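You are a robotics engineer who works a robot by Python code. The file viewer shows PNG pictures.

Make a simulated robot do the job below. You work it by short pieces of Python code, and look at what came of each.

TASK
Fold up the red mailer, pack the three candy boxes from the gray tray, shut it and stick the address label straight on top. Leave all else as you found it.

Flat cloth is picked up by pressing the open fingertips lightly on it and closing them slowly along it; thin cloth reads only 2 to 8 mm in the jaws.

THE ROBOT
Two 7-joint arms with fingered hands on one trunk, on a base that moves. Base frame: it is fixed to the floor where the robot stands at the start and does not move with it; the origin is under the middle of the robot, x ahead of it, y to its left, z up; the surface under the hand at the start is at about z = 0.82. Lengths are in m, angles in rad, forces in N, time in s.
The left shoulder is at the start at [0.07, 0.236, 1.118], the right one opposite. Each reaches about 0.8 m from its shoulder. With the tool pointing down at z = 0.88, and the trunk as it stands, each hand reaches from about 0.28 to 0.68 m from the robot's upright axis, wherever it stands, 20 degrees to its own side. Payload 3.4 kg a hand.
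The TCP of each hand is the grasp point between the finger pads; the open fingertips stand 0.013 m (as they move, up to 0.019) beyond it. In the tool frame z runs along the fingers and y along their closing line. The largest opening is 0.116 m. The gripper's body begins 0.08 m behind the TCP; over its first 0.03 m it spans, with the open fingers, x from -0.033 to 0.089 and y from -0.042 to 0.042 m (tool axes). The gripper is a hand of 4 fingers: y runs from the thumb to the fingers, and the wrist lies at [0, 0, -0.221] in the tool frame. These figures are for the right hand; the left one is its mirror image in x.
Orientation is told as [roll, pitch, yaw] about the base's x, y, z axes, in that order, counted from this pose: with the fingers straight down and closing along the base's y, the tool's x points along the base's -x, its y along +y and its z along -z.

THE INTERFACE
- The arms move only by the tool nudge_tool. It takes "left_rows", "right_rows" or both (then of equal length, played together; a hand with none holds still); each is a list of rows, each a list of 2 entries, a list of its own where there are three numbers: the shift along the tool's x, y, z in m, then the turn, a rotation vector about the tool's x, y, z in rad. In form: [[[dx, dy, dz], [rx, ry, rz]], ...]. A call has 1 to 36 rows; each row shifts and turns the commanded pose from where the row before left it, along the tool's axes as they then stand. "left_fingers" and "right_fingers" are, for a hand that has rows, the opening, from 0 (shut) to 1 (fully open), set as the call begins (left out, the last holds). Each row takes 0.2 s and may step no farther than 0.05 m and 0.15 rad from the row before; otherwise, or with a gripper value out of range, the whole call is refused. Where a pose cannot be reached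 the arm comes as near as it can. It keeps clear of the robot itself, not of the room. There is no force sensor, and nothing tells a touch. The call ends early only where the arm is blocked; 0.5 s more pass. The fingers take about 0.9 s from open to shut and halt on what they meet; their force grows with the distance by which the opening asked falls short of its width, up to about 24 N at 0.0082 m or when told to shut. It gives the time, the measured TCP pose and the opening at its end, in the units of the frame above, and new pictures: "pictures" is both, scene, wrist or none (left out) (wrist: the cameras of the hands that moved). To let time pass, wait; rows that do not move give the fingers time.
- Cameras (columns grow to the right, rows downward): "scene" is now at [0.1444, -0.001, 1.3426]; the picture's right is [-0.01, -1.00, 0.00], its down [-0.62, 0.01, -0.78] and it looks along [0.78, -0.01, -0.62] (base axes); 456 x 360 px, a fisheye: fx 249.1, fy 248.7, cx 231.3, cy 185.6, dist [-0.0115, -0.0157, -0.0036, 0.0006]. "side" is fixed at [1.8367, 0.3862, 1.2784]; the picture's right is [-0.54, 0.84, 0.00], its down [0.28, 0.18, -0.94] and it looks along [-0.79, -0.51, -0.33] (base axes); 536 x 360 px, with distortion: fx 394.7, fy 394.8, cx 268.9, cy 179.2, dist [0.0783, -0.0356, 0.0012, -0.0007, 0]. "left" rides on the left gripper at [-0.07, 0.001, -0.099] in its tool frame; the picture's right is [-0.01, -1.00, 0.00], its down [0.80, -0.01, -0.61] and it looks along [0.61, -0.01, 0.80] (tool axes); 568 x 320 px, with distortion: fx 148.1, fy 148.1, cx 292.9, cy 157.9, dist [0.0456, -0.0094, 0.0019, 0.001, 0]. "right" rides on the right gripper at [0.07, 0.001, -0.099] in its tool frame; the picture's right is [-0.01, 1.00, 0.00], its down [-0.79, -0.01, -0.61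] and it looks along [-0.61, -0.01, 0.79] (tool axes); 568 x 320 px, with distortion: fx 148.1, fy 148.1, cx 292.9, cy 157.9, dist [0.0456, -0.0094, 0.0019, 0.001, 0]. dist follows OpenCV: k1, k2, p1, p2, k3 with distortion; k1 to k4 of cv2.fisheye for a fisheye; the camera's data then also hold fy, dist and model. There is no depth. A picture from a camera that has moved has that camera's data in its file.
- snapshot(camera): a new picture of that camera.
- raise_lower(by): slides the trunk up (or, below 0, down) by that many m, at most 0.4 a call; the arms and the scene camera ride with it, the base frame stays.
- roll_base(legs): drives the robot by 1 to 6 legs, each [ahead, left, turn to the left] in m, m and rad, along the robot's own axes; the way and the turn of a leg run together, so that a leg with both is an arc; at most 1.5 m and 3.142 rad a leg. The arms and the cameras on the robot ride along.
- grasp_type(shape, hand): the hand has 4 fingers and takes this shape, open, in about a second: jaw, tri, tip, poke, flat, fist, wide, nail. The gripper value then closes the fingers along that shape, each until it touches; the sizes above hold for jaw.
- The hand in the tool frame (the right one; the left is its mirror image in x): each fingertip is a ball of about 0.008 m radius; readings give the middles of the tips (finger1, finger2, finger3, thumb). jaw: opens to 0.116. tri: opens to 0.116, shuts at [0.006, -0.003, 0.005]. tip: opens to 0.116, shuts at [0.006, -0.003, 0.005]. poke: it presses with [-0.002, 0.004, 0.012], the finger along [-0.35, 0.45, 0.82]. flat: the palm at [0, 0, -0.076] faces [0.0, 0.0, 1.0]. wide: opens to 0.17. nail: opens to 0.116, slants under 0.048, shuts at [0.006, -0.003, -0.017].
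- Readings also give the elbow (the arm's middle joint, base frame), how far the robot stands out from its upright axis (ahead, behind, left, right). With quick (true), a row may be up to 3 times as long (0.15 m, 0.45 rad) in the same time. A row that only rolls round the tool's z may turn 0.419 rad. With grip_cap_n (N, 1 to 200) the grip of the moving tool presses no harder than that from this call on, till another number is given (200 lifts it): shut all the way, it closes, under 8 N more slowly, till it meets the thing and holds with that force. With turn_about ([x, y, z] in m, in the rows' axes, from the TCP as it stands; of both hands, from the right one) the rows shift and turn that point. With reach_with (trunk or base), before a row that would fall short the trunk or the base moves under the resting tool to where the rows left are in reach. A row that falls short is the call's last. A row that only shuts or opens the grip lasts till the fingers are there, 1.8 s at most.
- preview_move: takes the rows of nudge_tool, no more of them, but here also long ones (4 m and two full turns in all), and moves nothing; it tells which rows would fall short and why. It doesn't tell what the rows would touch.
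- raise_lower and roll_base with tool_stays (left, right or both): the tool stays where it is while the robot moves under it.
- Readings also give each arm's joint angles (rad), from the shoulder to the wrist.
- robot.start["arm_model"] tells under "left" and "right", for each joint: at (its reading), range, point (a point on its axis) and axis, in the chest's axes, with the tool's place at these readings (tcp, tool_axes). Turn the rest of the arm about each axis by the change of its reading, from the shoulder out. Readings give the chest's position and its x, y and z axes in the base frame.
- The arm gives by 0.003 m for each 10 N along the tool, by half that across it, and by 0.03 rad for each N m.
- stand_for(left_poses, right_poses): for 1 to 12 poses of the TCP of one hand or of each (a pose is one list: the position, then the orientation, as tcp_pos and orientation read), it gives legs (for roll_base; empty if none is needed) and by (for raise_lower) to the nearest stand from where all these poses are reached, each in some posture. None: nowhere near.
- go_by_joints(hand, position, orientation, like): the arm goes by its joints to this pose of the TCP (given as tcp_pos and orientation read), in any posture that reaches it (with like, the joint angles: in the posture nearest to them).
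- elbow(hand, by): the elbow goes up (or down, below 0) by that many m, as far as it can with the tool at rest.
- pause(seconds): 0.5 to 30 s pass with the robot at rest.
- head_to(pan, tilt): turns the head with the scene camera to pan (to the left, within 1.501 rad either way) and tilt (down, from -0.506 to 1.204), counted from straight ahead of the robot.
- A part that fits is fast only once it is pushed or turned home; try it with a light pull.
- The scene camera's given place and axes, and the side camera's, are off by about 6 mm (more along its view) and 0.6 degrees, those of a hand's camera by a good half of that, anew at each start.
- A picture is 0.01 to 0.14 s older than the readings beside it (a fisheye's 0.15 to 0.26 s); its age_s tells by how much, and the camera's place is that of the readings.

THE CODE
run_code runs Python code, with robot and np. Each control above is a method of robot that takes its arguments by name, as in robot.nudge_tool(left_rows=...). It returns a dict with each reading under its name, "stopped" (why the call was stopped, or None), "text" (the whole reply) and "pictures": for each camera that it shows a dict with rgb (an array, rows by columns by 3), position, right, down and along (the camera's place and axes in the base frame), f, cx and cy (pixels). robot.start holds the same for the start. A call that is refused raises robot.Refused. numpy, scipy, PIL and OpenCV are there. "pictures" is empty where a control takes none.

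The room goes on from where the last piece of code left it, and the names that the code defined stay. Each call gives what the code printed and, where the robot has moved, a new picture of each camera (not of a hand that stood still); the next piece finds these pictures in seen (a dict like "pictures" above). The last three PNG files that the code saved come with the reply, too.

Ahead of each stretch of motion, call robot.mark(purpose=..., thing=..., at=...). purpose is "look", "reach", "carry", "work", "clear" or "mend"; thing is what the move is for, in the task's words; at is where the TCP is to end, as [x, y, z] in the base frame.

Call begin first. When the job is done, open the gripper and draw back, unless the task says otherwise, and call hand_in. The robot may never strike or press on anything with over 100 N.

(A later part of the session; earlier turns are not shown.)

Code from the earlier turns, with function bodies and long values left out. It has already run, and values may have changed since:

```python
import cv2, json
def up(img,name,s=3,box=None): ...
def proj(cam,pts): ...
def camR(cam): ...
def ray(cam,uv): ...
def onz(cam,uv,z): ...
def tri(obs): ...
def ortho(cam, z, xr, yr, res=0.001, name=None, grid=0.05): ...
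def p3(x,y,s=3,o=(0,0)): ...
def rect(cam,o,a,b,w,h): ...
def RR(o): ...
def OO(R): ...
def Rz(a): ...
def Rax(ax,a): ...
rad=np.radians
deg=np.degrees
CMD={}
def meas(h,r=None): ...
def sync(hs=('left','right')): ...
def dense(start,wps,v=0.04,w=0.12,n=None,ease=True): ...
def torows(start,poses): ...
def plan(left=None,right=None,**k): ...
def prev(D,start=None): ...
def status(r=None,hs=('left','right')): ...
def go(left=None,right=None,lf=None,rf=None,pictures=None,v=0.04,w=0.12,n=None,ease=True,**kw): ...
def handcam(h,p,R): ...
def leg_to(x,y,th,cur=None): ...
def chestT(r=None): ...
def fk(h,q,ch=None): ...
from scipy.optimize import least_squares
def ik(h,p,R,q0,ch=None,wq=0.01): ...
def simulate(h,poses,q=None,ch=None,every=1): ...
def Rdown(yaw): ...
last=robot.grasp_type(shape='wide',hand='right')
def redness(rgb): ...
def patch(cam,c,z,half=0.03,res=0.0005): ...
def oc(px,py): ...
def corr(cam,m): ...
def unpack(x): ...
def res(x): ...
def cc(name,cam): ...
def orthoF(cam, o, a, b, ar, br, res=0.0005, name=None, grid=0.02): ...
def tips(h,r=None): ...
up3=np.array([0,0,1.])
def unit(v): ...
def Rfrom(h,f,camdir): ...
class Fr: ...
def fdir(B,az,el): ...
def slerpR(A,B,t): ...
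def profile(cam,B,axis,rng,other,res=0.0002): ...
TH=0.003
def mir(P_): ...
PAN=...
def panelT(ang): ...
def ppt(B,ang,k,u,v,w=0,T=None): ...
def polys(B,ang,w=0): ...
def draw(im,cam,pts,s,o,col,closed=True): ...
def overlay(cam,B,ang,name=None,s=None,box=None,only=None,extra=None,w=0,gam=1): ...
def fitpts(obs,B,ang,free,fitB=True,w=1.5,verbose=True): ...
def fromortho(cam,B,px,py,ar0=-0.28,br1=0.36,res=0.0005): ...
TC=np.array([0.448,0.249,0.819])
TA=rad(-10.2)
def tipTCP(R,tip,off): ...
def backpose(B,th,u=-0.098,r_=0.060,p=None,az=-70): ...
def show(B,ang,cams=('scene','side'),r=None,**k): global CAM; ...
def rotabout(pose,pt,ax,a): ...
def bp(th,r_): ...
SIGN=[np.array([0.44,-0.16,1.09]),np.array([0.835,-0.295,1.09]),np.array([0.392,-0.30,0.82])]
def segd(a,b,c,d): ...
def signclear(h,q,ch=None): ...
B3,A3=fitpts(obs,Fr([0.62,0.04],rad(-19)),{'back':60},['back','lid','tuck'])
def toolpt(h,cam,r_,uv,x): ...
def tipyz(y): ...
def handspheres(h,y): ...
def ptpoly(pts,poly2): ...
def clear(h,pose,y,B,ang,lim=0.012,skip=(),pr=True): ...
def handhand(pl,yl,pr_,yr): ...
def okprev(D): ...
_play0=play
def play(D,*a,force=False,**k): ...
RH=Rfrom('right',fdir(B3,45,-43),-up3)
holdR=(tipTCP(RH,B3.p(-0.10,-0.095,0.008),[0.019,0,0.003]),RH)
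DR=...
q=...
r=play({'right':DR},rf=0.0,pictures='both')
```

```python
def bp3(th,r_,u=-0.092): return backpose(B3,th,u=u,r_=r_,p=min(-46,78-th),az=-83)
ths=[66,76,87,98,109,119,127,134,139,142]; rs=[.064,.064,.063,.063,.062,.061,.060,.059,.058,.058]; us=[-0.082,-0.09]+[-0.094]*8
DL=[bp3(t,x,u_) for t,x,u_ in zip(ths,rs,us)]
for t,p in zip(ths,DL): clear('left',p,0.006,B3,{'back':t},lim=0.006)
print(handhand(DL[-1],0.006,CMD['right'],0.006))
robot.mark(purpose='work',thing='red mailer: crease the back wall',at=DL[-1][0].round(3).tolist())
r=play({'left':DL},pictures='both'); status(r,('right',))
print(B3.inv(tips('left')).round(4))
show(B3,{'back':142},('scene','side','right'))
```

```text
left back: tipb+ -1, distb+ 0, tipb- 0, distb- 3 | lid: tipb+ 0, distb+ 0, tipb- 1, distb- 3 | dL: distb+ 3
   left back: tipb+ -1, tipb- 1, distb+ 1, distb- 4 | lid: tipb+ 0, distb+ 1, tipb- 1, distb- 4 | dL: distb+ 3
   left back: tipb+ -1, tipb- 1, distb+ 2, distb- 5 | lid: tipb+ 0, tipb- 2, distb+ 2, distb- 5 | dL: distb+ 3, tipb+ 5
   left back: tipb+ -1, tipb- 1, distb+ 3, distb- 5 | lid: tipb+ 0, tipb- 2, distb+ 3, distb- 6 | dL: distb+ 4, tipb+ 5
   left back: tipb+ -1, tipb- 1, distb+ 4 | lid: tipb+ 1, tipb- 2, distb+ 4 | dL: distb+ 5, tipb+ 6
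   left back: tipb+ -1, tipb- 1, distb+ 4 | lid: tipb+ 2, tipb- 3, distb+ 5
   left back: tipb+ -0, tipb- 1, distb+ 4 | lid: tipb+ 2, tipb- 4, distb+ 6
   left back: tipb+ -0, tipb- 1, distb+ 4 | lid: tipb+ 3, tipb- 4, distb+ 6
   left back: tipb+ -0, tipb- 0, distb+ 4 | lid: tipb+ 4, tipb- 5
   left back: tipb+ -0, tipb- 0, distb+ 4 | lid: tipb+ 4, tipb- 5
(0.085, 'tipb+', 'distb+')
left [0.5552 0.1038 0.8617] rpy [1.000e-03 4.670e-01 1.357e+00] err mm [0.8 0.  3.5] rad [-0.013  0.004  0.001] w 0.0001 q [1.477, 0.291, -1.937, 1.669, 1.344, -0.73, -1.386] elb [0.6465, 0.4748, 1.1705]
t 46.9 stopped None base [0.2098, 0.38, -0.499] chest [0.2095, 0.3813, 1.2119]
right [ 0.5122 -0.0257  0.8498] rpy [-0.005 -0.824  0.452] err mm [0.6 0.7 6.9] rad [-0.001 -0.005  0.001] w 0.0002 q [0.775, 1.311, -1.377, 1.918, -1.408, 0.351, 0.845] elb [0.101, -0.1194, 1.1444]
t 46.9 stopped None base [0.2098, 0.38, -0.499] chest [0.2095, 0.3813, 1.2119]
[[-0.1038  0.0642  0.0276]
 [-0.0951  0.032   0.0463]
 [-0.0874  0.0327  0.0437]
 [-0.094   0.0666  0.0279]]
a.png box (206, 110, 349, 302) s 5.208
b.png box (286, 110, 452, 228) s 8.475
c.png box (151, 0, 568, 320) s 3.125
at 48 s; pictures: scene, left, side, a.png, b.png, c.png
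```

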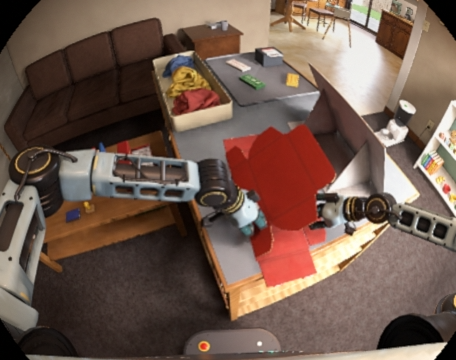

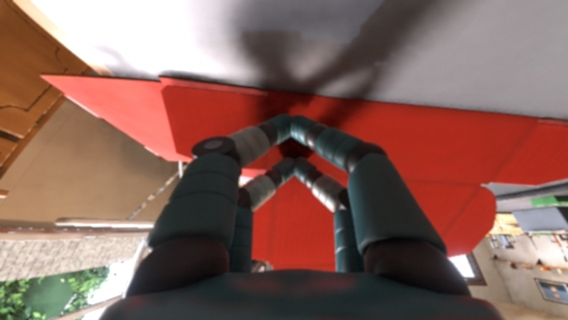

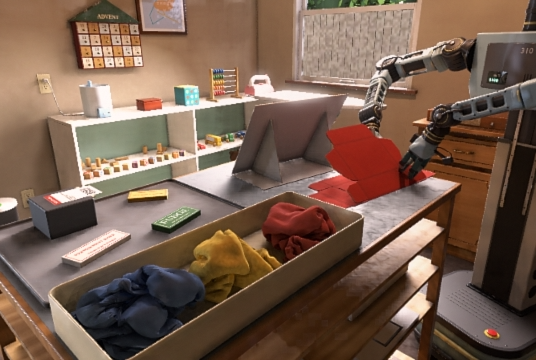

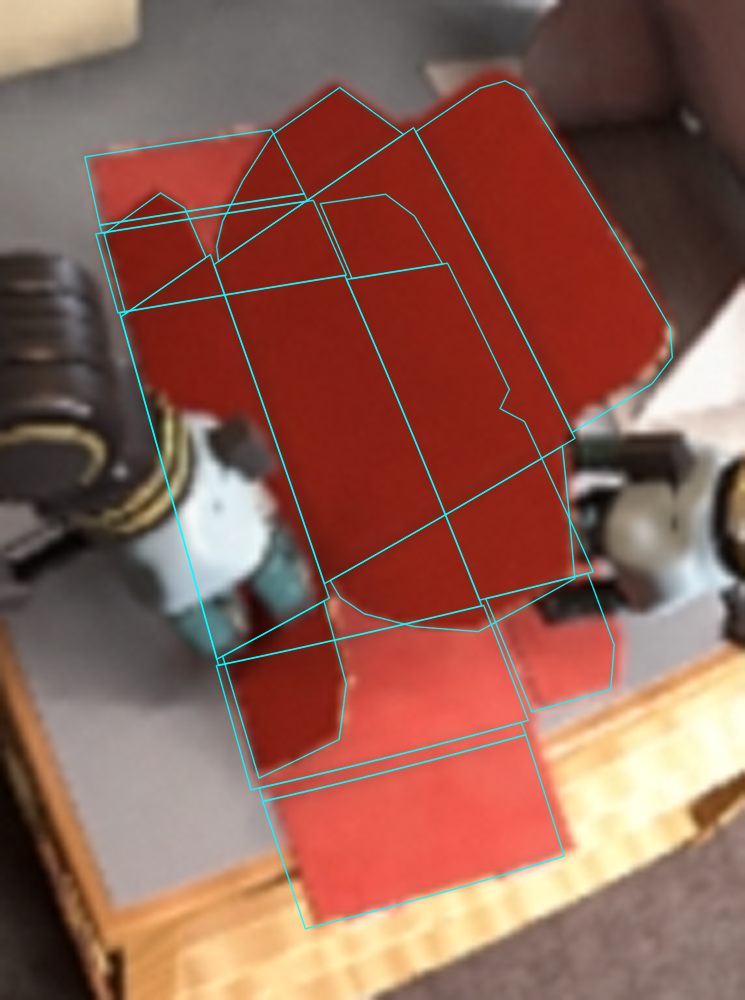

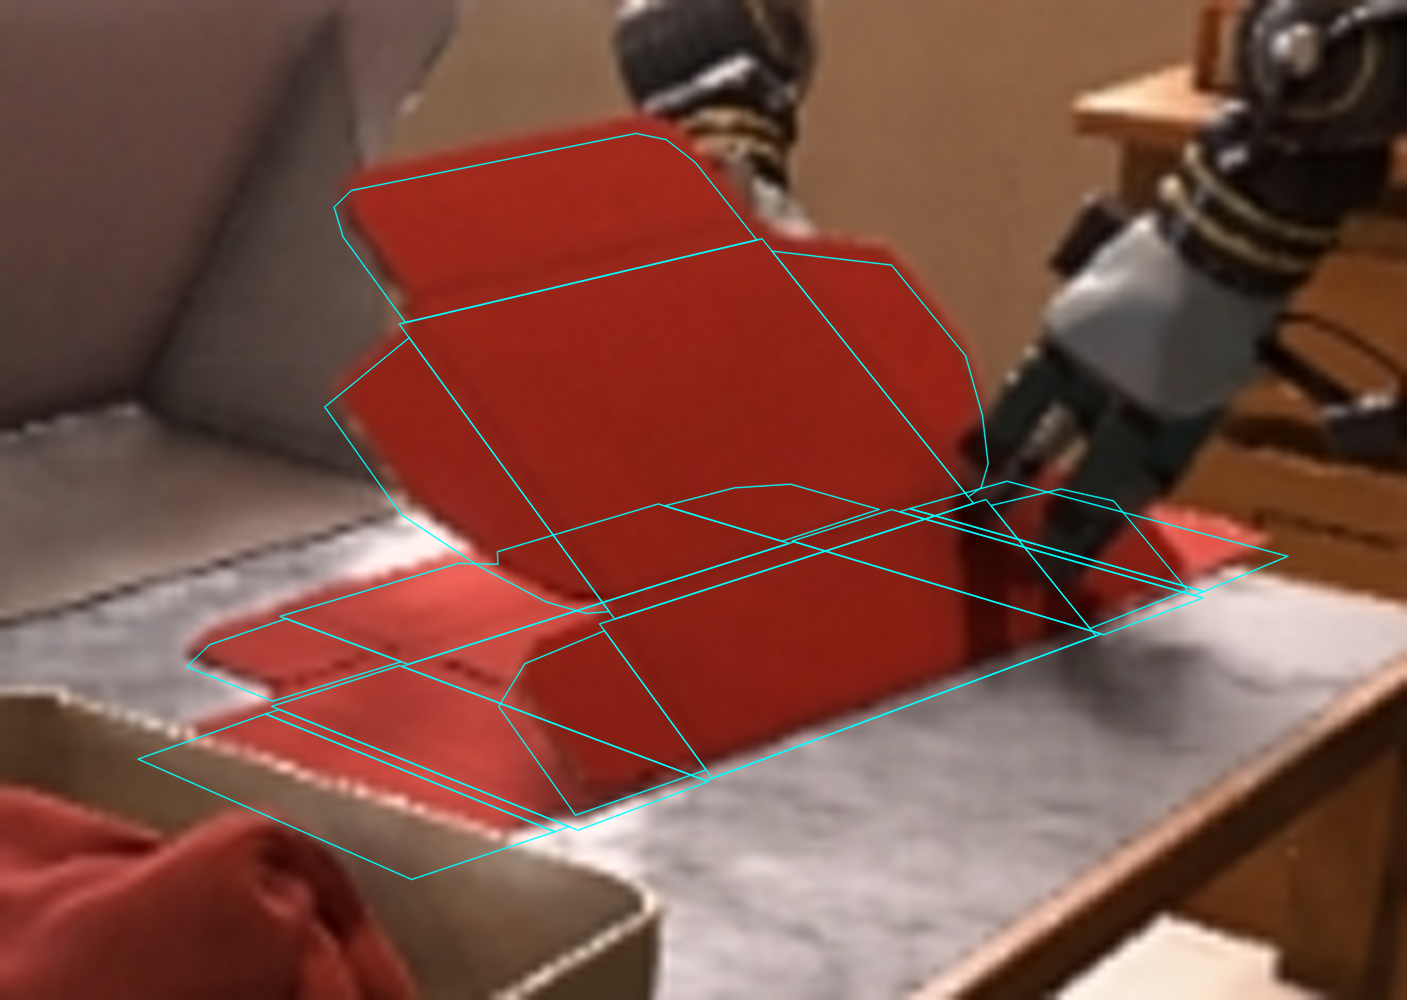

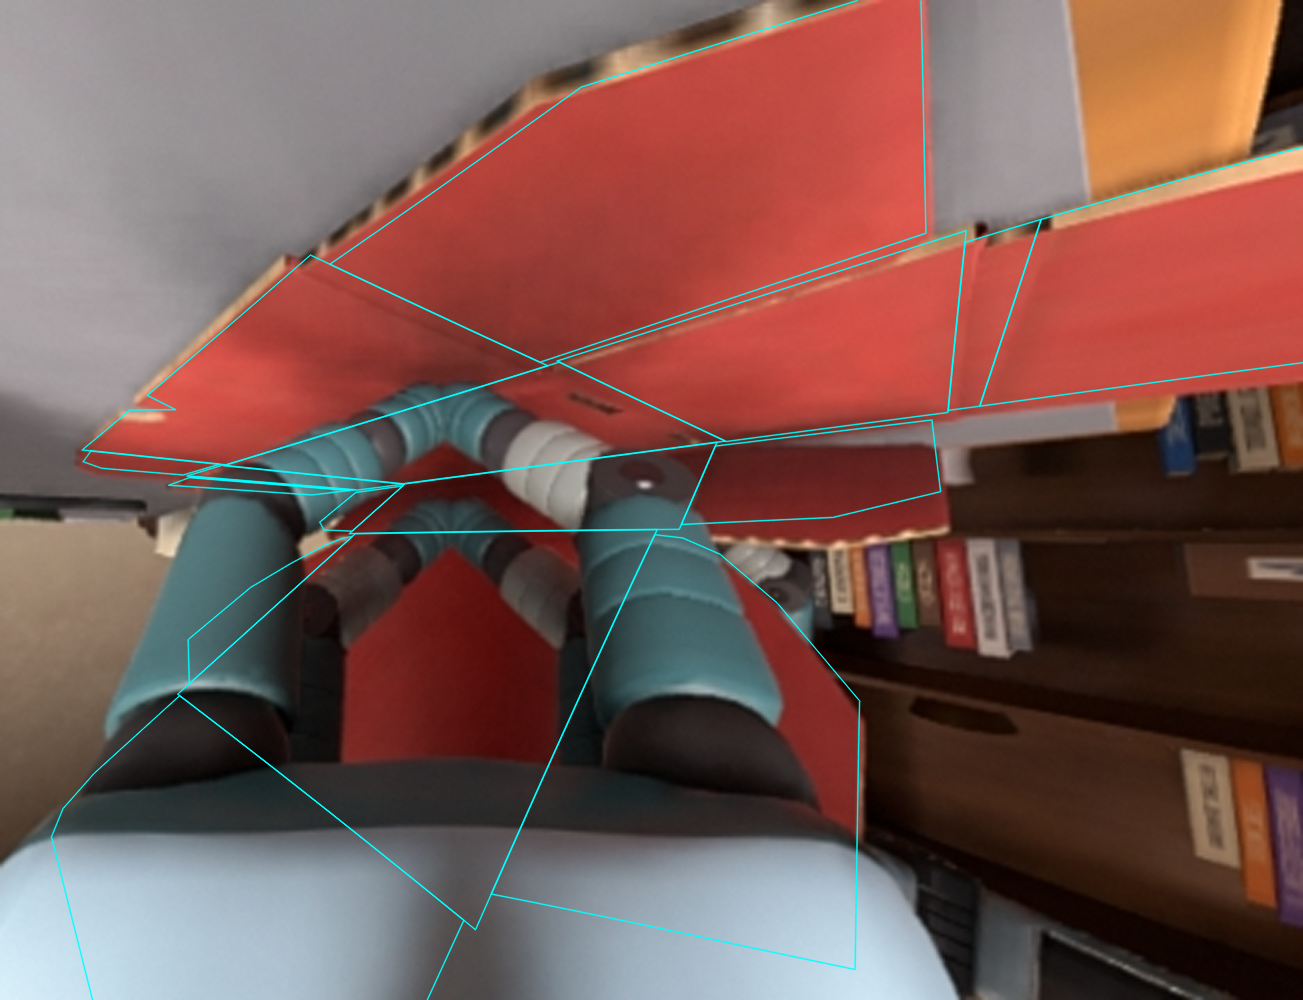

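```python
DL=[bp3(t,0.062) for t in (132,120,106,92,78)]
p_,R_=DL[-1]
DL+=[(p_+B3.d(0,0.018,0.004),R_),(p_+B3.d(0,0.035,0.012),R_)]
robot.mark(purpose='clear',thing='red mailer: back wall',at=DL[-1][0].round(3).tolist())
r=play({'left':DL},pictures='both'); status(r,('right',))
B3=Fr(B3.p(0.001,-0.002,0),B3.a+rad(0.3))
show(B3,{'back':80},('scene','side','right'))
```

```text
Traceback (most recent call last):
  File "code37", line 6, in <module>
    r=play({'left':DL},pictures='both'); status(r,('right',))
  File "code33", line 61, in play
    r=_play0(D,*a,**k)
  File "code6", line 75, in play
    r=robot.nudge_tool(**a); last=r; LOG.append(r)
Refused: row 1 steps farther than a row can; nothing moved
at 48 s; pictures: scene, side
```

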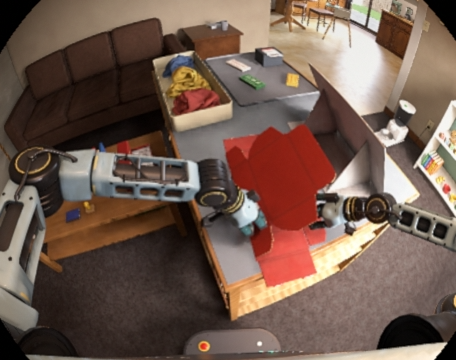

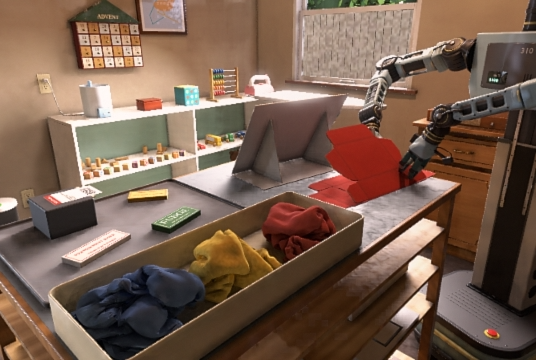

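```python
DL=[backpose(B3,t,u=-0.094,r_=0.062,p=pp_,az=-83) for t,pp_ in ((133,-62),(121,-60),(107,-58),(93,-56),(79,-55))]
p_,R_=DL[-1]
DL+=[(p_+B3.d(0,0.018,0.004),R_),(p_+B3.d(0,0.035,0.012),R_)]
robot.mark(purpose='clear',thing='red mailer: back wall',at=DL[-1][0].round(3).tolist())
r=play({'left':DL},pictures='both'); status(r,('right',))
B3=Fr(B3.p(0.001,-0.002,0),B3.a+rad(0.3))
show(B3,{'back':80},('scene','side','right'))
```

```text
left [0.5863 0.1933 0.8819] rpy [-0.002  0.615  1.354] err mm [ 0.3 -0.  -1.4] rad [-0.004 -0.001 -0.   ] w 0.0001 q [1.527, 0.726, -2.005, 2.0, 1.288, -0.555, -1.499] elb [0.6544, 0.5918, 1.187]
t 49.6 stopped None base [0.2098, 0.38, -0.499] chest [0.2097, 0.3808, 1.2108]
right [ 0.5122 -0.0257  0.8498] rpy [-0.002 -0.824  0.449] err mm [0.6 0.7 6.9] rad [ 0.    -0.004 -0.   ] w 0.0002 q [0.777, 1.314, -1.377, 1.922, -1.408, 0.354, 0.848] elb [0.0962, -0.1201, 1.1411]
t 49.6 stopped None base [0.2098, 0.38, -0.499] chest [0.2097, 0.3808, 1.2108]
a.png box (194, 90, 339, 302) s 4.717
b.png box (286, 90, 454, 228) s 7.246
c.png box (160, 0, 568, 320) s 3.125
at 50 s; pictures: scene, left, side, a.png, b.png, c.png
```

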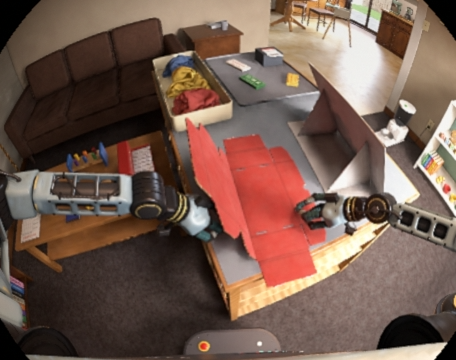

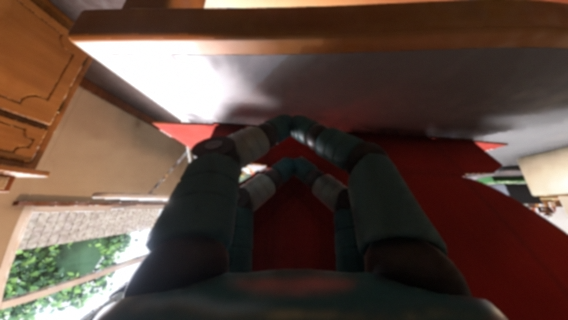

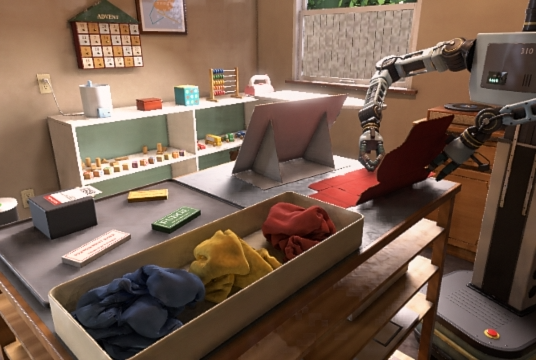

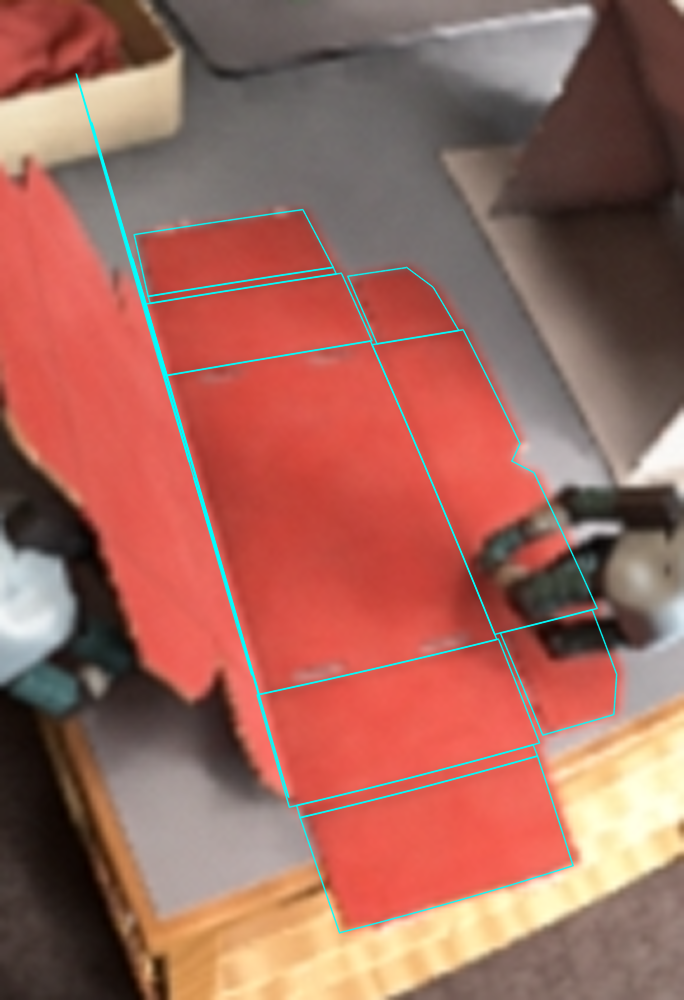

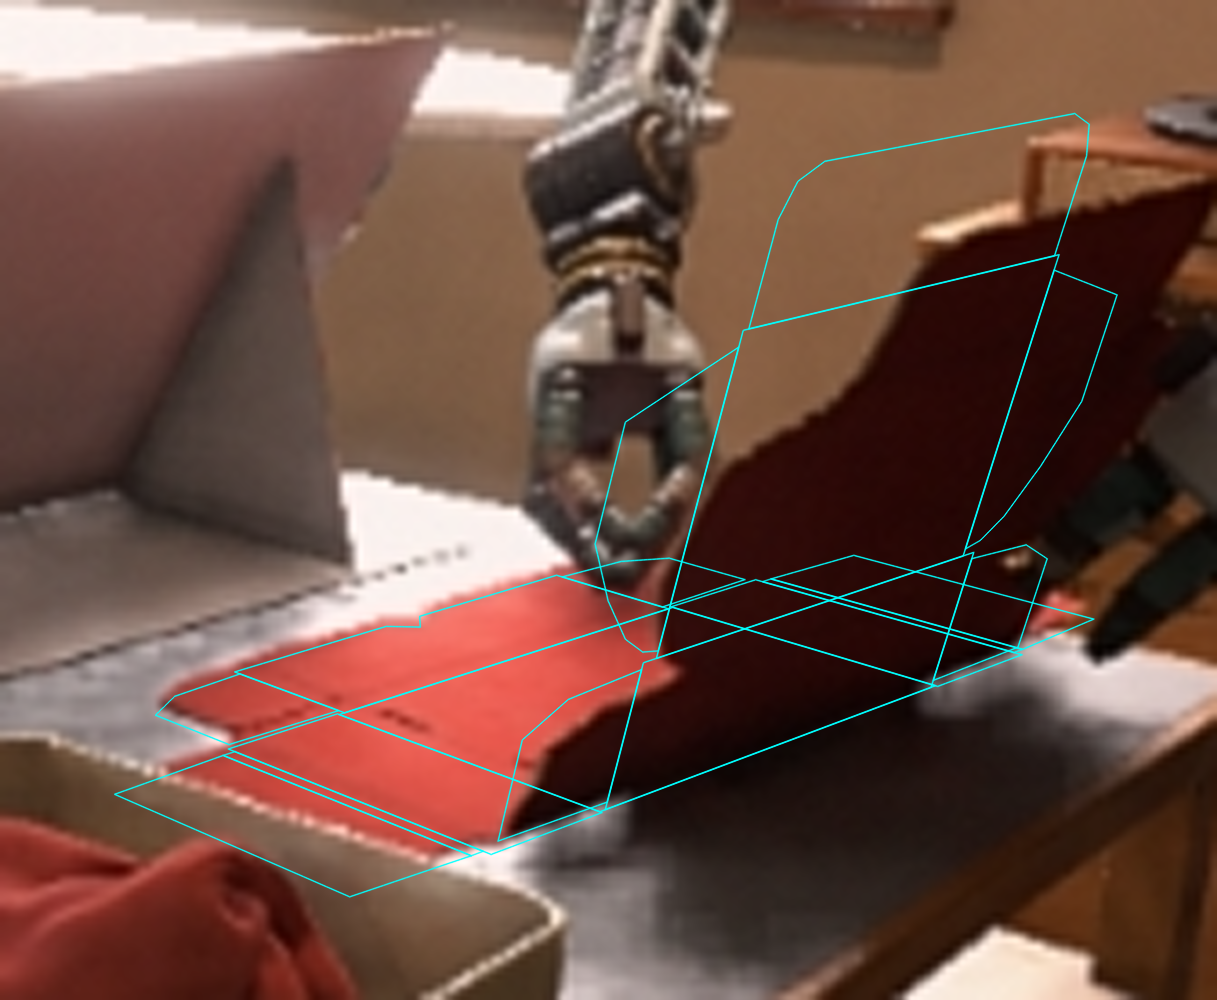

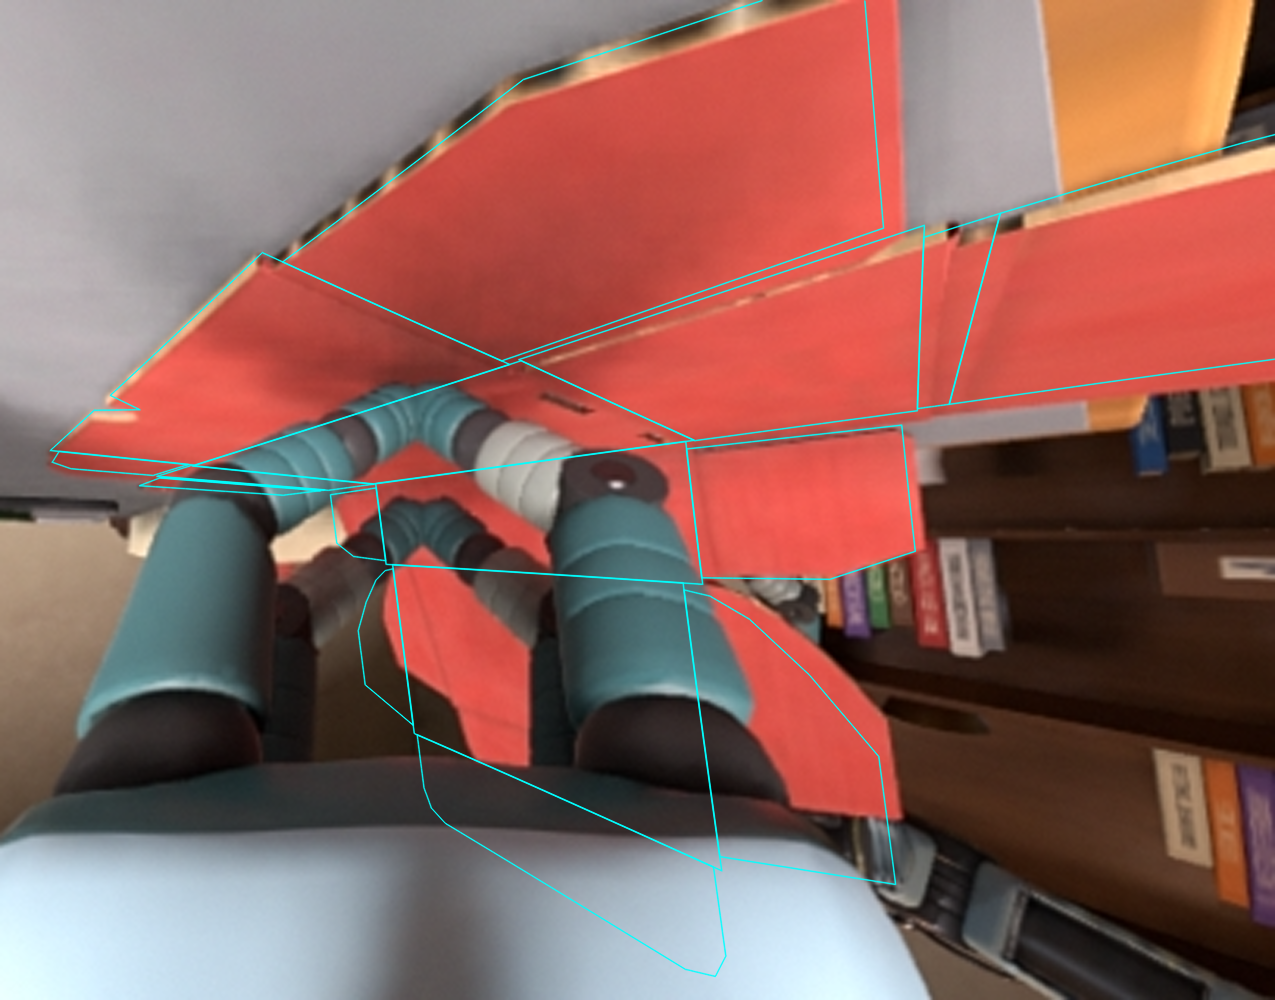

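```python
from scipy.ndimage import map_coordinates
def edgefit(cams,B,ang,free,panels=None,fitB=True,iters=4,rng=5,verbose=True,wB=1.0):
    """fit the model's outline to red / not-red edges"""
    maps=[np.clip((cv2.GaussianBlur(redness(c['rgb']),(0,0),0.6)-0.12)/0.36,0,1) for c in cams]
    smp=[]
    for k in (panels or PAN):
        Pq=np.array(PAN[k][3],float)
        for i in range(len(Pq)):
            a,b=Pq[i],Pq[(i+1)%len(Pq)]; L=np.linalg.norm(b-a); n=max(int(L/8),1)
            for t in (np.arange(n)+0.5)/n: smp.append((k,a+(b-a)*t,(b-a)/L))
    def world(b,a,S,off=0):
        T=panelT(a); return b.p(np.array([T[k][0]@np.r_[(q+off*d)/1000,0]+T[k][1] for k,q,d in S]))
    x=np.r_[B.c[:2],B.a,[ang.get(k,0)/100 for k in free]]; x0=x.copy()
    def un(x):
        b=Fr(x[:2],x[2],B.c[2]) if fitB else B; a=dict(ang); a.update({k:float(x[3+i]*100) for i,k in enumerate(free)}); return b,a
    for it in range(iters):
        b,a=un(x); W0=world(b,a,smp); W1=world(b,a,smp,1.0); M_=[]
        ts=np.arange(-rng,rng+0.01,0.25)
        for c,mp in zip(cams,maps):
            u0=proj(c,W0); d=proj(c,W1)-u0; d/=np.linalg.norm(d,axis=1,keepdims=True)+1e-9; n=np.c_[-d[:,1],d[:,0]]
            pts=u0[:,None]+ts[None,:,None]*n[:,None]; H,W_=mp.shape
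            ok=(pts[...,0].min(1)>0)&(pts[...,0].max(1)<W_-1)&(pts[...,1].min(1)>0)&(pts[...,1].max(1)<H-1)
            pr=map_coordinates(mp,[pts[...,1],pts[...,0]],order=1,mode='nearest')
            s_=pr>0.5; cr=(s_[:,1:]!=s_[:,:-1]); ok&=(cr.sum(1)==1)&(np.abs(pr[:,0]-pr[:,-1])>0.7)
            idx=np.where(ok)[0]; j=cr[idx].argmax(1); t=ts[j]+0.25*(0.5-pr[idx,j])/(pr[idx,j+1]-pr[idx,j])
            M_.append((idx,u0[idx]+t[:,None]*n[idx],n[idx]))
        def f(x):
            b,a=un(x); W=world(b,a,smp)
            return np.r_[np.concatenate([((proj(c,W[i])-q)*n).sum(1) for c,(i,q,n) in zip(cams,M_)]),(x-x0)*wB]
        s=least_squares(f,x,loss='cauchy',f_scale=0.8,x_scale=0.01); x=s.x
    b,a=un(x)
    if verbose: print('c',b.c.round(4),'a',round(deg(b.a),2),{k:round(a[k],1) for k in free},'n',[len(m[0]) for m in M_],'med',np.median(np.abs(s.fun)).round(2))
    return b,a
B3,A3=edgefit([CAM['scene']],B3,{'back':67},['back','lid','tuck'])
_=overlay(CAM['scene'],B3,A3,'a.png');_=overlay(CAM['side'],B3,A3,'b.png')
SB=np.array([[0.459,-0.123],[0.846,-0.284],[0.767,-0.465],[0.392,-0.30]])
def signdist(B,ang):
    pts=np.concatenate([np.concatenate([np.linspace(v[i],v[(i+1)%len(v)],10) for i in range(len(v))]) for v in polys(B,ang).values()])
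    c=(SB*1000).astype(np.float32).reshape(-1,1,2)
    return min(-cv2.pointPolygonTest(c,(float(p[0]*1000),float(p[1]*1000)),True) for p in pts if p[2]<0.9)
for al,c in ((-19,B3.c[:2]),(-30,(0.59,0.08)),(-45,(0.56,0.125)),(-65,(0.545,0.155)),(-85,(0.54,0.165)),(-100,(0.54,0.165)),(-115,(0.54,0.165)),(-125,(0.54,0.165)),(-135,(0.537,0.15)),(-145,(0.535,0.135)),(-145,(0.54,0.118))):
    print(al,c,round(signdist(Fr(c,rad(al)),A3)))
```

```text
c [0.6259 0.0203 0.822 ] a -19.25 {'back': 67.9, 'lid': -6.0, 'tuck': 9.4} n [191] med 0.43
a.png box (169, 101, 340, 302) s 4.975
b.png box (285, 100, 470, 227) s 7.874
-19 [0.6258943  0.02026472] 50
-30 (0.59, 0.08) 84
-45 (0.56, 0.125) 83
-65 (0.545, 0.155) 65
-85 (0.54, 0.165) 35
-100 (0.54, 0.165) 37
-115 (0.54, 0.165) 33
-125 (0.54, 0.165) 40
-135 (0.537, 0.15) 72
-145 (0.535, 0.135) 82
-145 (0.54, 0.118) 64
at 50 s; pictures: a.png, b.png
```

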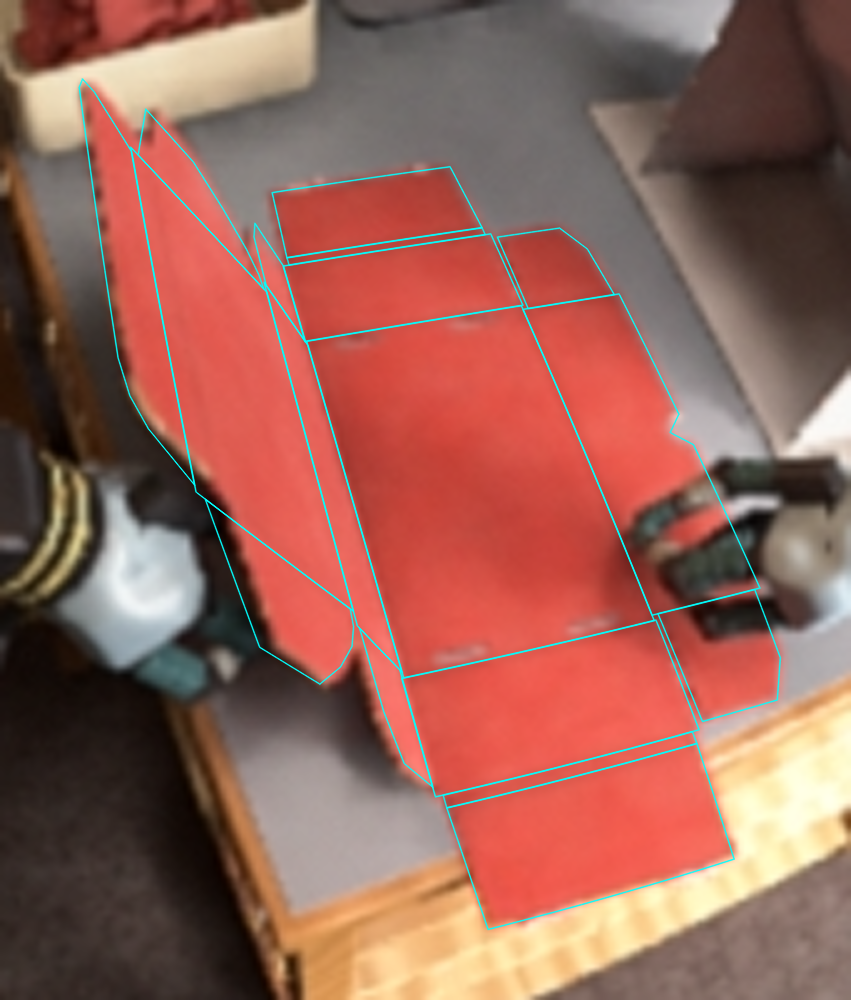

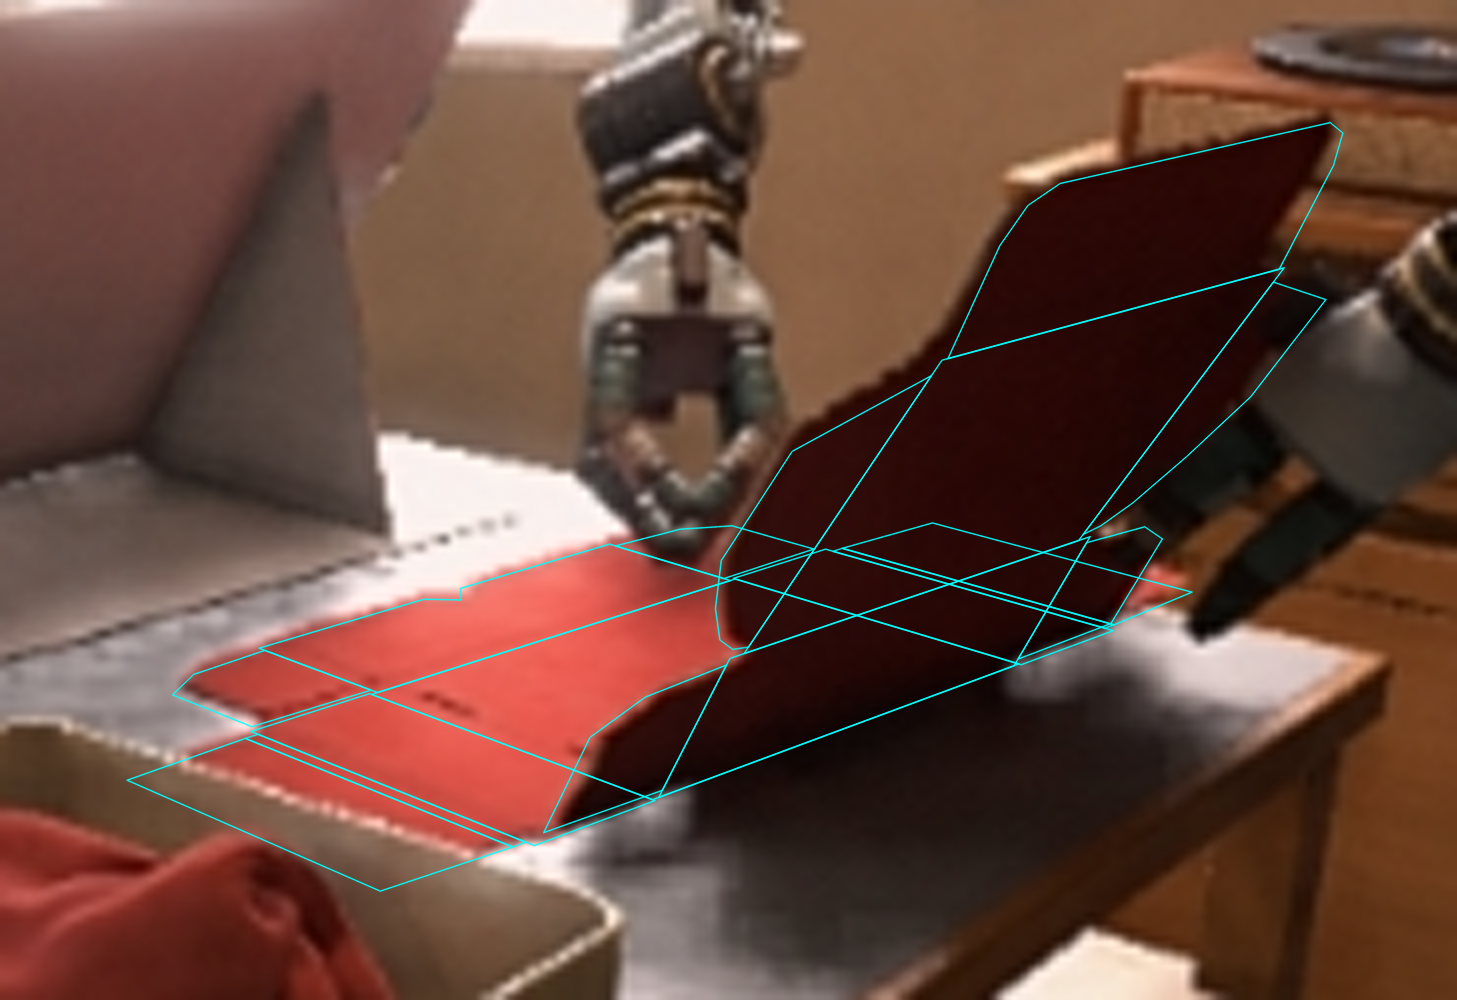

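```python
A3={'back':65}
def chestAt(x,y,th,z=None): return np.array([x+0.002*np.cos(th),y+0.002*np.sin(th),z or last['chest position'][2]]),Rz(th)
ST2=(0.270,0.503,rad(-55))
ch2=chestAt(*ST2)
def lidgrip(B,tilt,camdir,u=-0.05,r_=0.243,th=65,dz=0):
    R=Rfrom('left',B.d(0,-np.sin(rad(tilt)),-np.cos(rad(tilt))),camdir)
    p=B.p(u,0.0714+r_*np.cos(rad(th)),-0.0015+r_*np.sin(rad(th))+dz)
    return p-R[:,2]*0.003,R
TR=[(-19.25,B3.c[:2],12),(-30,(0.59,0.08),10),(-45,(0.56,0.125),8),(-65,(0.545,0.155),5),(-85,(0.54,0.165),2),(-105,(0.54,0.165),0),(-125,(0.54,0.165),-3),(-135,(0.539,0.148),-5),(-145,(0.538,0.125),-6)]
for sg in (-1,1):
    print('cam',sg)
    g=lidgrip(B3,12,sg*B3.u); above=(g[0]-g[1][:,2]*0.07,g[1])
    W=[(CMD['left'][0]+B3.d(0,0.09,0.10),slerpR(CMD['left'][1],g[1],0.4)),(above[0]+B3.d(0,0.04,0.0),slerpR(CMD['left'][1],g[1],0.9))]
    D=dense(CMD['left'],W,w=0.14); q=simulate('left',D,every=6)
    q=simulate('left',[above,g],q,ch2)
    q=simulate('left',[lidgrip(Fr(c,rad(a)),t,sg*Fr(c,rad(a)).u) for a,c,t in TR],q,ch2)
```

```text
cam -1
0 [0.589 0.208 0.894] q [ 1.57  0.79 -2.    2.05  1.32 -0.6  -1.46] elb [0.651 0.609 1.195] wr [0.613 0.33  1.078] e 0.0000 0.000
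6 [0.63  0.277 1.03 ] q [ 1.91  0.98 -1.84  2.16  1.73 -1.11 -0.84] elb [0.63  0.661 1.259] wr [0.634 0.357 1.237] e 0.0000 0.000
10 [0.654 0.253 1.112] q [ 2.05  0.75 -1.77  1.83  1.99 -1.38 -0.49] elb [0.634 0.607 1.303] wr [0.665 0.305 1.327] e 0.0000 0.000
0 [0.641 0.215 1.112] q [ 2.14  0.85 -1.85  1.92  1.95 -1.39  0.08] elb [0.756 0.546 1.309] wr [0.656 0.259 1.329] e 0.0000 0.000
1 [0.636 0.202 1.044] q [ 2.02  0.81 -1.92  1.95  1.83 -1.24  0.13] elb [0.76  0.529 1.29 ] wr [0.651 0.245 1.26 ] e 0.0000 0.000
0 [0.636 0.202 1.044] q [ 2.02  0.81 -1.92  1.95  1.83 -1.24  0.13] elb [0.76  0.529 1.29 ] wr [0.651 0.245 1.26 ] e 0.0000 0.000
1 [0.634 0.256 1.044] q [ 2.06  0.97 -1.93  2.12  1.84 -1.31 -0.05] elb [0.767 0.571 1.281] wr [0.653 0.289 1.262] e 0.0000 0.000
2 [0.648 0.284 1.044] q [ 2.06  1.06 -1.92  2.14  1.86 -1.38 -0.37] elb [0.77  0.593 1.273] wr [0.67  0.306 1.263] e 0.0000 0.000
3 [0.682 0.274 1.044] q [ 2.02  1.01 -1.91  1.99  1.87 -1.46 -0.82] elb [0.77  0.579 1.273] wr [0.699 0.282 1.264] e 0.0000 0.000
4 [0.709 0.23  1.044] q [ 1.97  0.84 -1.89  1.75  1.86 -1.5  -1.24] elb [0.764 0.532 1.277] wr [0.717 0.231 1.265] e 0.0000 0.000
5 [0.721 0.168 1.044] q [ 1.89  0.62 -1.86  1.44  1.85 -1.51 -1.66] elb [0.745 0.472 1.276] wr [0.721 0.168 1.265] e 0.0000 0.000
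6 [0.711 0.106 1.044] q [ 1.84  0.39 -1.83  1.17  1.82 -1.5  -2.05] elb [0.714 0.417 1.27 ] wr [0.702 0.113 1.265] e 0.0000 0.000
7 [0.697 0.06  1.044] q [ 1.8   0.21 -1.82  0.92  1.8  -1.49 -2.28] elb [0.68  0.379 1.262] wr [0.684 0.074 1.264] e 0.0000 0.000
8 [0.679 0.011 1.044] q [ 1.72 -0.14 -1.8   0.36  1.81 -1.53 -2.65] elb [0.602 0.327 1.24 ] wr [0.665 0.03  1.264] e 0.0000 0.000
cam 1
0 [0.589 0.206 0.893] q [ 1.57  0.77 -2.    2.03  1.39 -0.59 -1.65] elb [0.651 0.605 1.195] wr [0.618 0.327 1.075] e 0.0000 0.000
6 [0.622 0.278 1.006] q [ 1.8   0.99 -1.83  2.08  1.87 -1.07 -2.71] elb [0.633 0.663 1.24 ] wr [0.664 0.361 1.207] e 0.0000 0.000
12 [0.654 0.253 1.112] q [ 1.37  0.61 -0.95  1.89  1.57 -1.88 -3.  ] elb [0.654 0.564 1.177] wr [0.642 0.3   1.33 ] e 0.0206 0.163
0 [0.641 0.215 1.112] q [ 1.35  0.74 -0.92  1.92  1.55 -1.89 -2.97] elb [0.764 0.5   1.177] wr [0.656 0.259 1.329] e 0.0000 0.000
1 [0.636 0.202 1.044] q [ 1.23  0.75 -1.01  1.95  1.41 -1.75 -2.99] elb [0.761 0.507 1.149] wr [0.652 0.245 1.26 ] e 0.0000 0.000
0 [0.636 0.202 1.044] q [ 1.23  0.75 -1.01  1.95  1.41 -1.75 -2.99] elb [0.761 0.507 1.149] wr [0.652 0.245 1.26 ] e 0.0000 0.000
1 [0.634 0.256 1.044] q [ 1.42  0.94 -1.22  2.16  1.57 -1.66 -3.  ] elb [0.775 0.551 1.19 ] wr [0.633 0.291 1.263] e 0.0098 0.084
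2 [0.648 0.284 1.044] q [ 1.52  0.97 -1.32  2.29  1.57 -1.7  -3.  ] elb [0.777 0.556 1.206] wr [0.602 0.312 1.263] e 0.0330 0.269
3 [0.682 0.274 1.044] q [ 2.61  0.61 -2.57  2.45  1.45 -0.86 -3.  ] elb [0.7   0.55  1.396] wr [0.577 0.343 1.209] e 0.0570 0.517
4 [0.709 0.23  1.044] q [ 2.54  0.41 -2.57  2.39  1.21 -0.82 -3.  ] elb [0.675 0.501 1.406] wr [0.562 0.322 1.186] e 0.0775 0.677
5 [0.721 0.168 1.044] q [ 2.48  0.25 -2.57  2.29  0.98 -0.75 -3.  ] elb [0.652 0.463 1.406] wr [0.555 0.296 1.17 ] e 0.0951 0.811
6 [0.711 0.106 1.044] q [ 2.43  0.18 -2.57  2.16  0.71 -0.62 -3.  ] elb [0.642 0.44  1.397] wr [0.557 0.267 1.161] e 0.1059 0.897
7 [0.697 0.06  1.044] q [ 2.1  -0.01 -2.57  0.93 -0.56  1.22 -2.47] elb [0.63  0.368 1.324] wr [0.684 0.074 1.264] e 0.0000 0.000
8 [0.679 0.011 1.044] q [ 1.84 -0.22 -2.54  0.37 -0.56  1.42 -2.73] elb [0.591 0.326 1.255] wr [0.665 0.03  1.264] e 0.0000 0.000
at 50 s; pictures: none, as the robot has not moved
```

```python
def viaBase(pose,tgt,cur=None):
    """pose that, riding with the base from cur to tgt, ends as the given pose"""
    cur=cur or last['robot x, y, heading']; Q=Rz(cur[2]-tgt[2])
    return Q@(pose[0]-[tgt[0],tgt[1],0])+[cur[0],cur[1],0],Q@pose[1]
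def ride(pose,cur,tgt): return viaBase(pose,cur,tgt)
g=lidgrip(B3,12,-B3.u,u=-0.068); above=(g[0]-g[1][:,2]*0.075,g[1])
aL=viaBase(above,ST2)
W=[(CMD['left'][0]+B3.d(0,0.085,0.10),slerpR(CMD['left'][1],aL[1],0.4)),aL]
BF=Fr((0.538,0.125),rad(-145))
pR,RH=CMD['right']
WR=[(pR+[0,0,0.03]+B3.d(-0.015,-0.005,0),RH),(pR+[0,0,0.05]+B3.d(-0.05,0.0,0),RH)]
D=plan(left=W,right=WR,w=0.14)
for p in D['left'][::2]: clear('left',p,0.033,B3,A3,lim=0.015)
cur=last['robot x, y, heading']; lg=leg_to(*ST2); print(lg)
for t in (0.33,0.66,1):
    a=lg[2]*t; V=np.array([[np.sin(a),-(1-np.cos(a))],[1-np.cos(a),np.sin(a)]])/a; d=Rz(cur[2])[:2,:2]@V@(np.array(lg[:2])*t); st=(cur[0]+d[0],cur[1]+d[1],cur[2]+a)
    pr_=ride(D['right'][-1],cur,st); print(np.round(st,3),pr_[0].round(3),'corner in robot frame',((TC-[st[0],st[1],0])@Rz(st[2])).round(3)); clear('right',pr_,0.006,B3,A3,lim=0.03); clear('left',ride(aL,cur,st),0.033,B3,A3,lim=0.03)
print(okprev(D))
```

```text
left 
   left 
   left 
   left tuck: distb+ 14
   left tuck: distb+ 12
   left 
   left 
   left 
[-0.03742544450678323, 0.1329960588528639, -0.46093108859688137]
[ 0.223  0.424 -0.651] [ 0.416 -0.001  0.893] corner in robot frame [ 0.284 -0.003  0.819]
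   right 
   left 
[ 0.243  0.464 -0.803] [0.369 0.016 0.893] corner in robot frame [ 0.297 -0.002  0.819]
   right 
   left 
[ 0.27   0.503 -0.96 ] [0.325 0.04  0.893] corner in robot frame [0.31  0.    0.819]
   right 
   left 
True
at 50 s; pictures: scene, side
```

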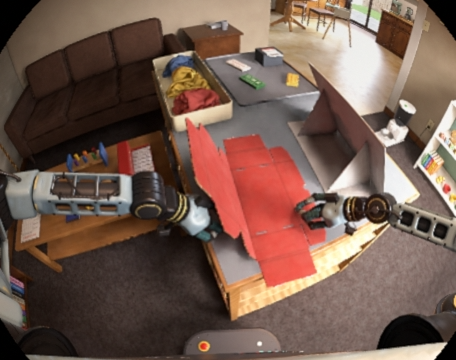

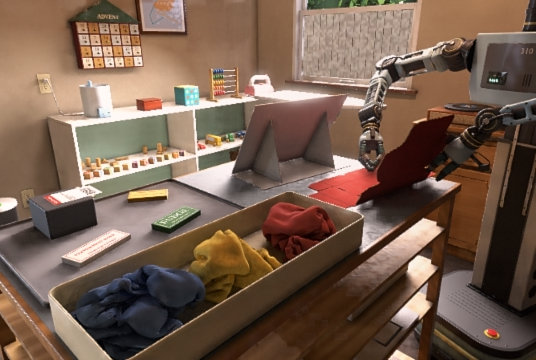

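```python
W=[(CMD['left'][0]+B3.d(0,0.10,0.11),slerpR(CMD['left'][1],aL[1],0.4)),aL]
D=plan(left=W,right=WR,w=0.14)
robot.mark(purpose='reach',thing='red mailer: lid',at=g[0].round(3).tolist())
r=play(D,lf=0.45)
def roll(x,y,th,**k):
    global last
    cur=list(last['robot x, y, heading']); last=robot.roll_base(legs=[leg_to(x,y,th)],**k); new=last['robot x, y, heading']
    if last['stopped']: print('STOPPED',last['stopped'])
    for h in ('left','right'):
        if k.get('tool_stays') not in (h,'both'): CMD[h]=ride(CMD[h],cur,new)
    status(); return last
r=roll(*ST2)
r['pictures']={}
show(B3,A3,('scene','left','side'))
```

```text
left [0.6498 0.2864 1.1158] rpy [ 2.100e-01  2.000e-03 -3.012e+00] err mm [-2.3  0.1 -1.2] rad [-0.    -0.002  0.005] w 0.0523 q [2.056, 0.867, -1.719, 1.998, 1.904, -1.44, 0.178] elb [0.6308, 0.6399, 1.297]
right [ 0.4637 -0.0106  0.8931] rpy [ 0.    -0.822  0.45 ] err mm [-0.7 -0.6  0.2] rad [ 0.001 -0.002  0.002] w 0.0002 q [0.77, 1.553, -1.363, 2.189, -1.447, 0.335, 0.934] elb [0.0521, -0.1131, 1.1861]
t 53.9 stopped None base [0.2098, 0.38, -0.499] chest [0.212, 0.3774, 1.2105]
left [0.6236 0.2233 1.1161] rpy [0.211 0.003 2.805] err mm [ 2.   1.5 -0.9] rad [-0.002 -0.002  0.003] w 0.0523 q [2.065, 0.867, -1.73, 1.998, 1.908, -1.435, 0.175] elb [0.763, 0.5434, 1.2958]
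right [0.3237 0.0401 0.8944] rpy [-0.002 -0.82  -0.015] err mm [ 2.7 -1.1  1.5] rad [-0.001  0.     0.001] w 0.0002 q [0.77, 1.552, -1.363, 2.187, -1.449, 0.335, 0.934] elb [-0.0899, 0.1321, 1.1868]
t 56.0 stopped None base [0.2683, 0.5039, -0.964] chest [0.2712, 0.5023, 1.2103]
a.png box (108, 114, 309, 272) s 6.329
b.png box (160, 0, 312, 224) s 4.464
c.png box (285, 100, 470, 227) s 7.874
at 56 s; pictures: scene, right, left, side, a.png, b.png, c.png
```

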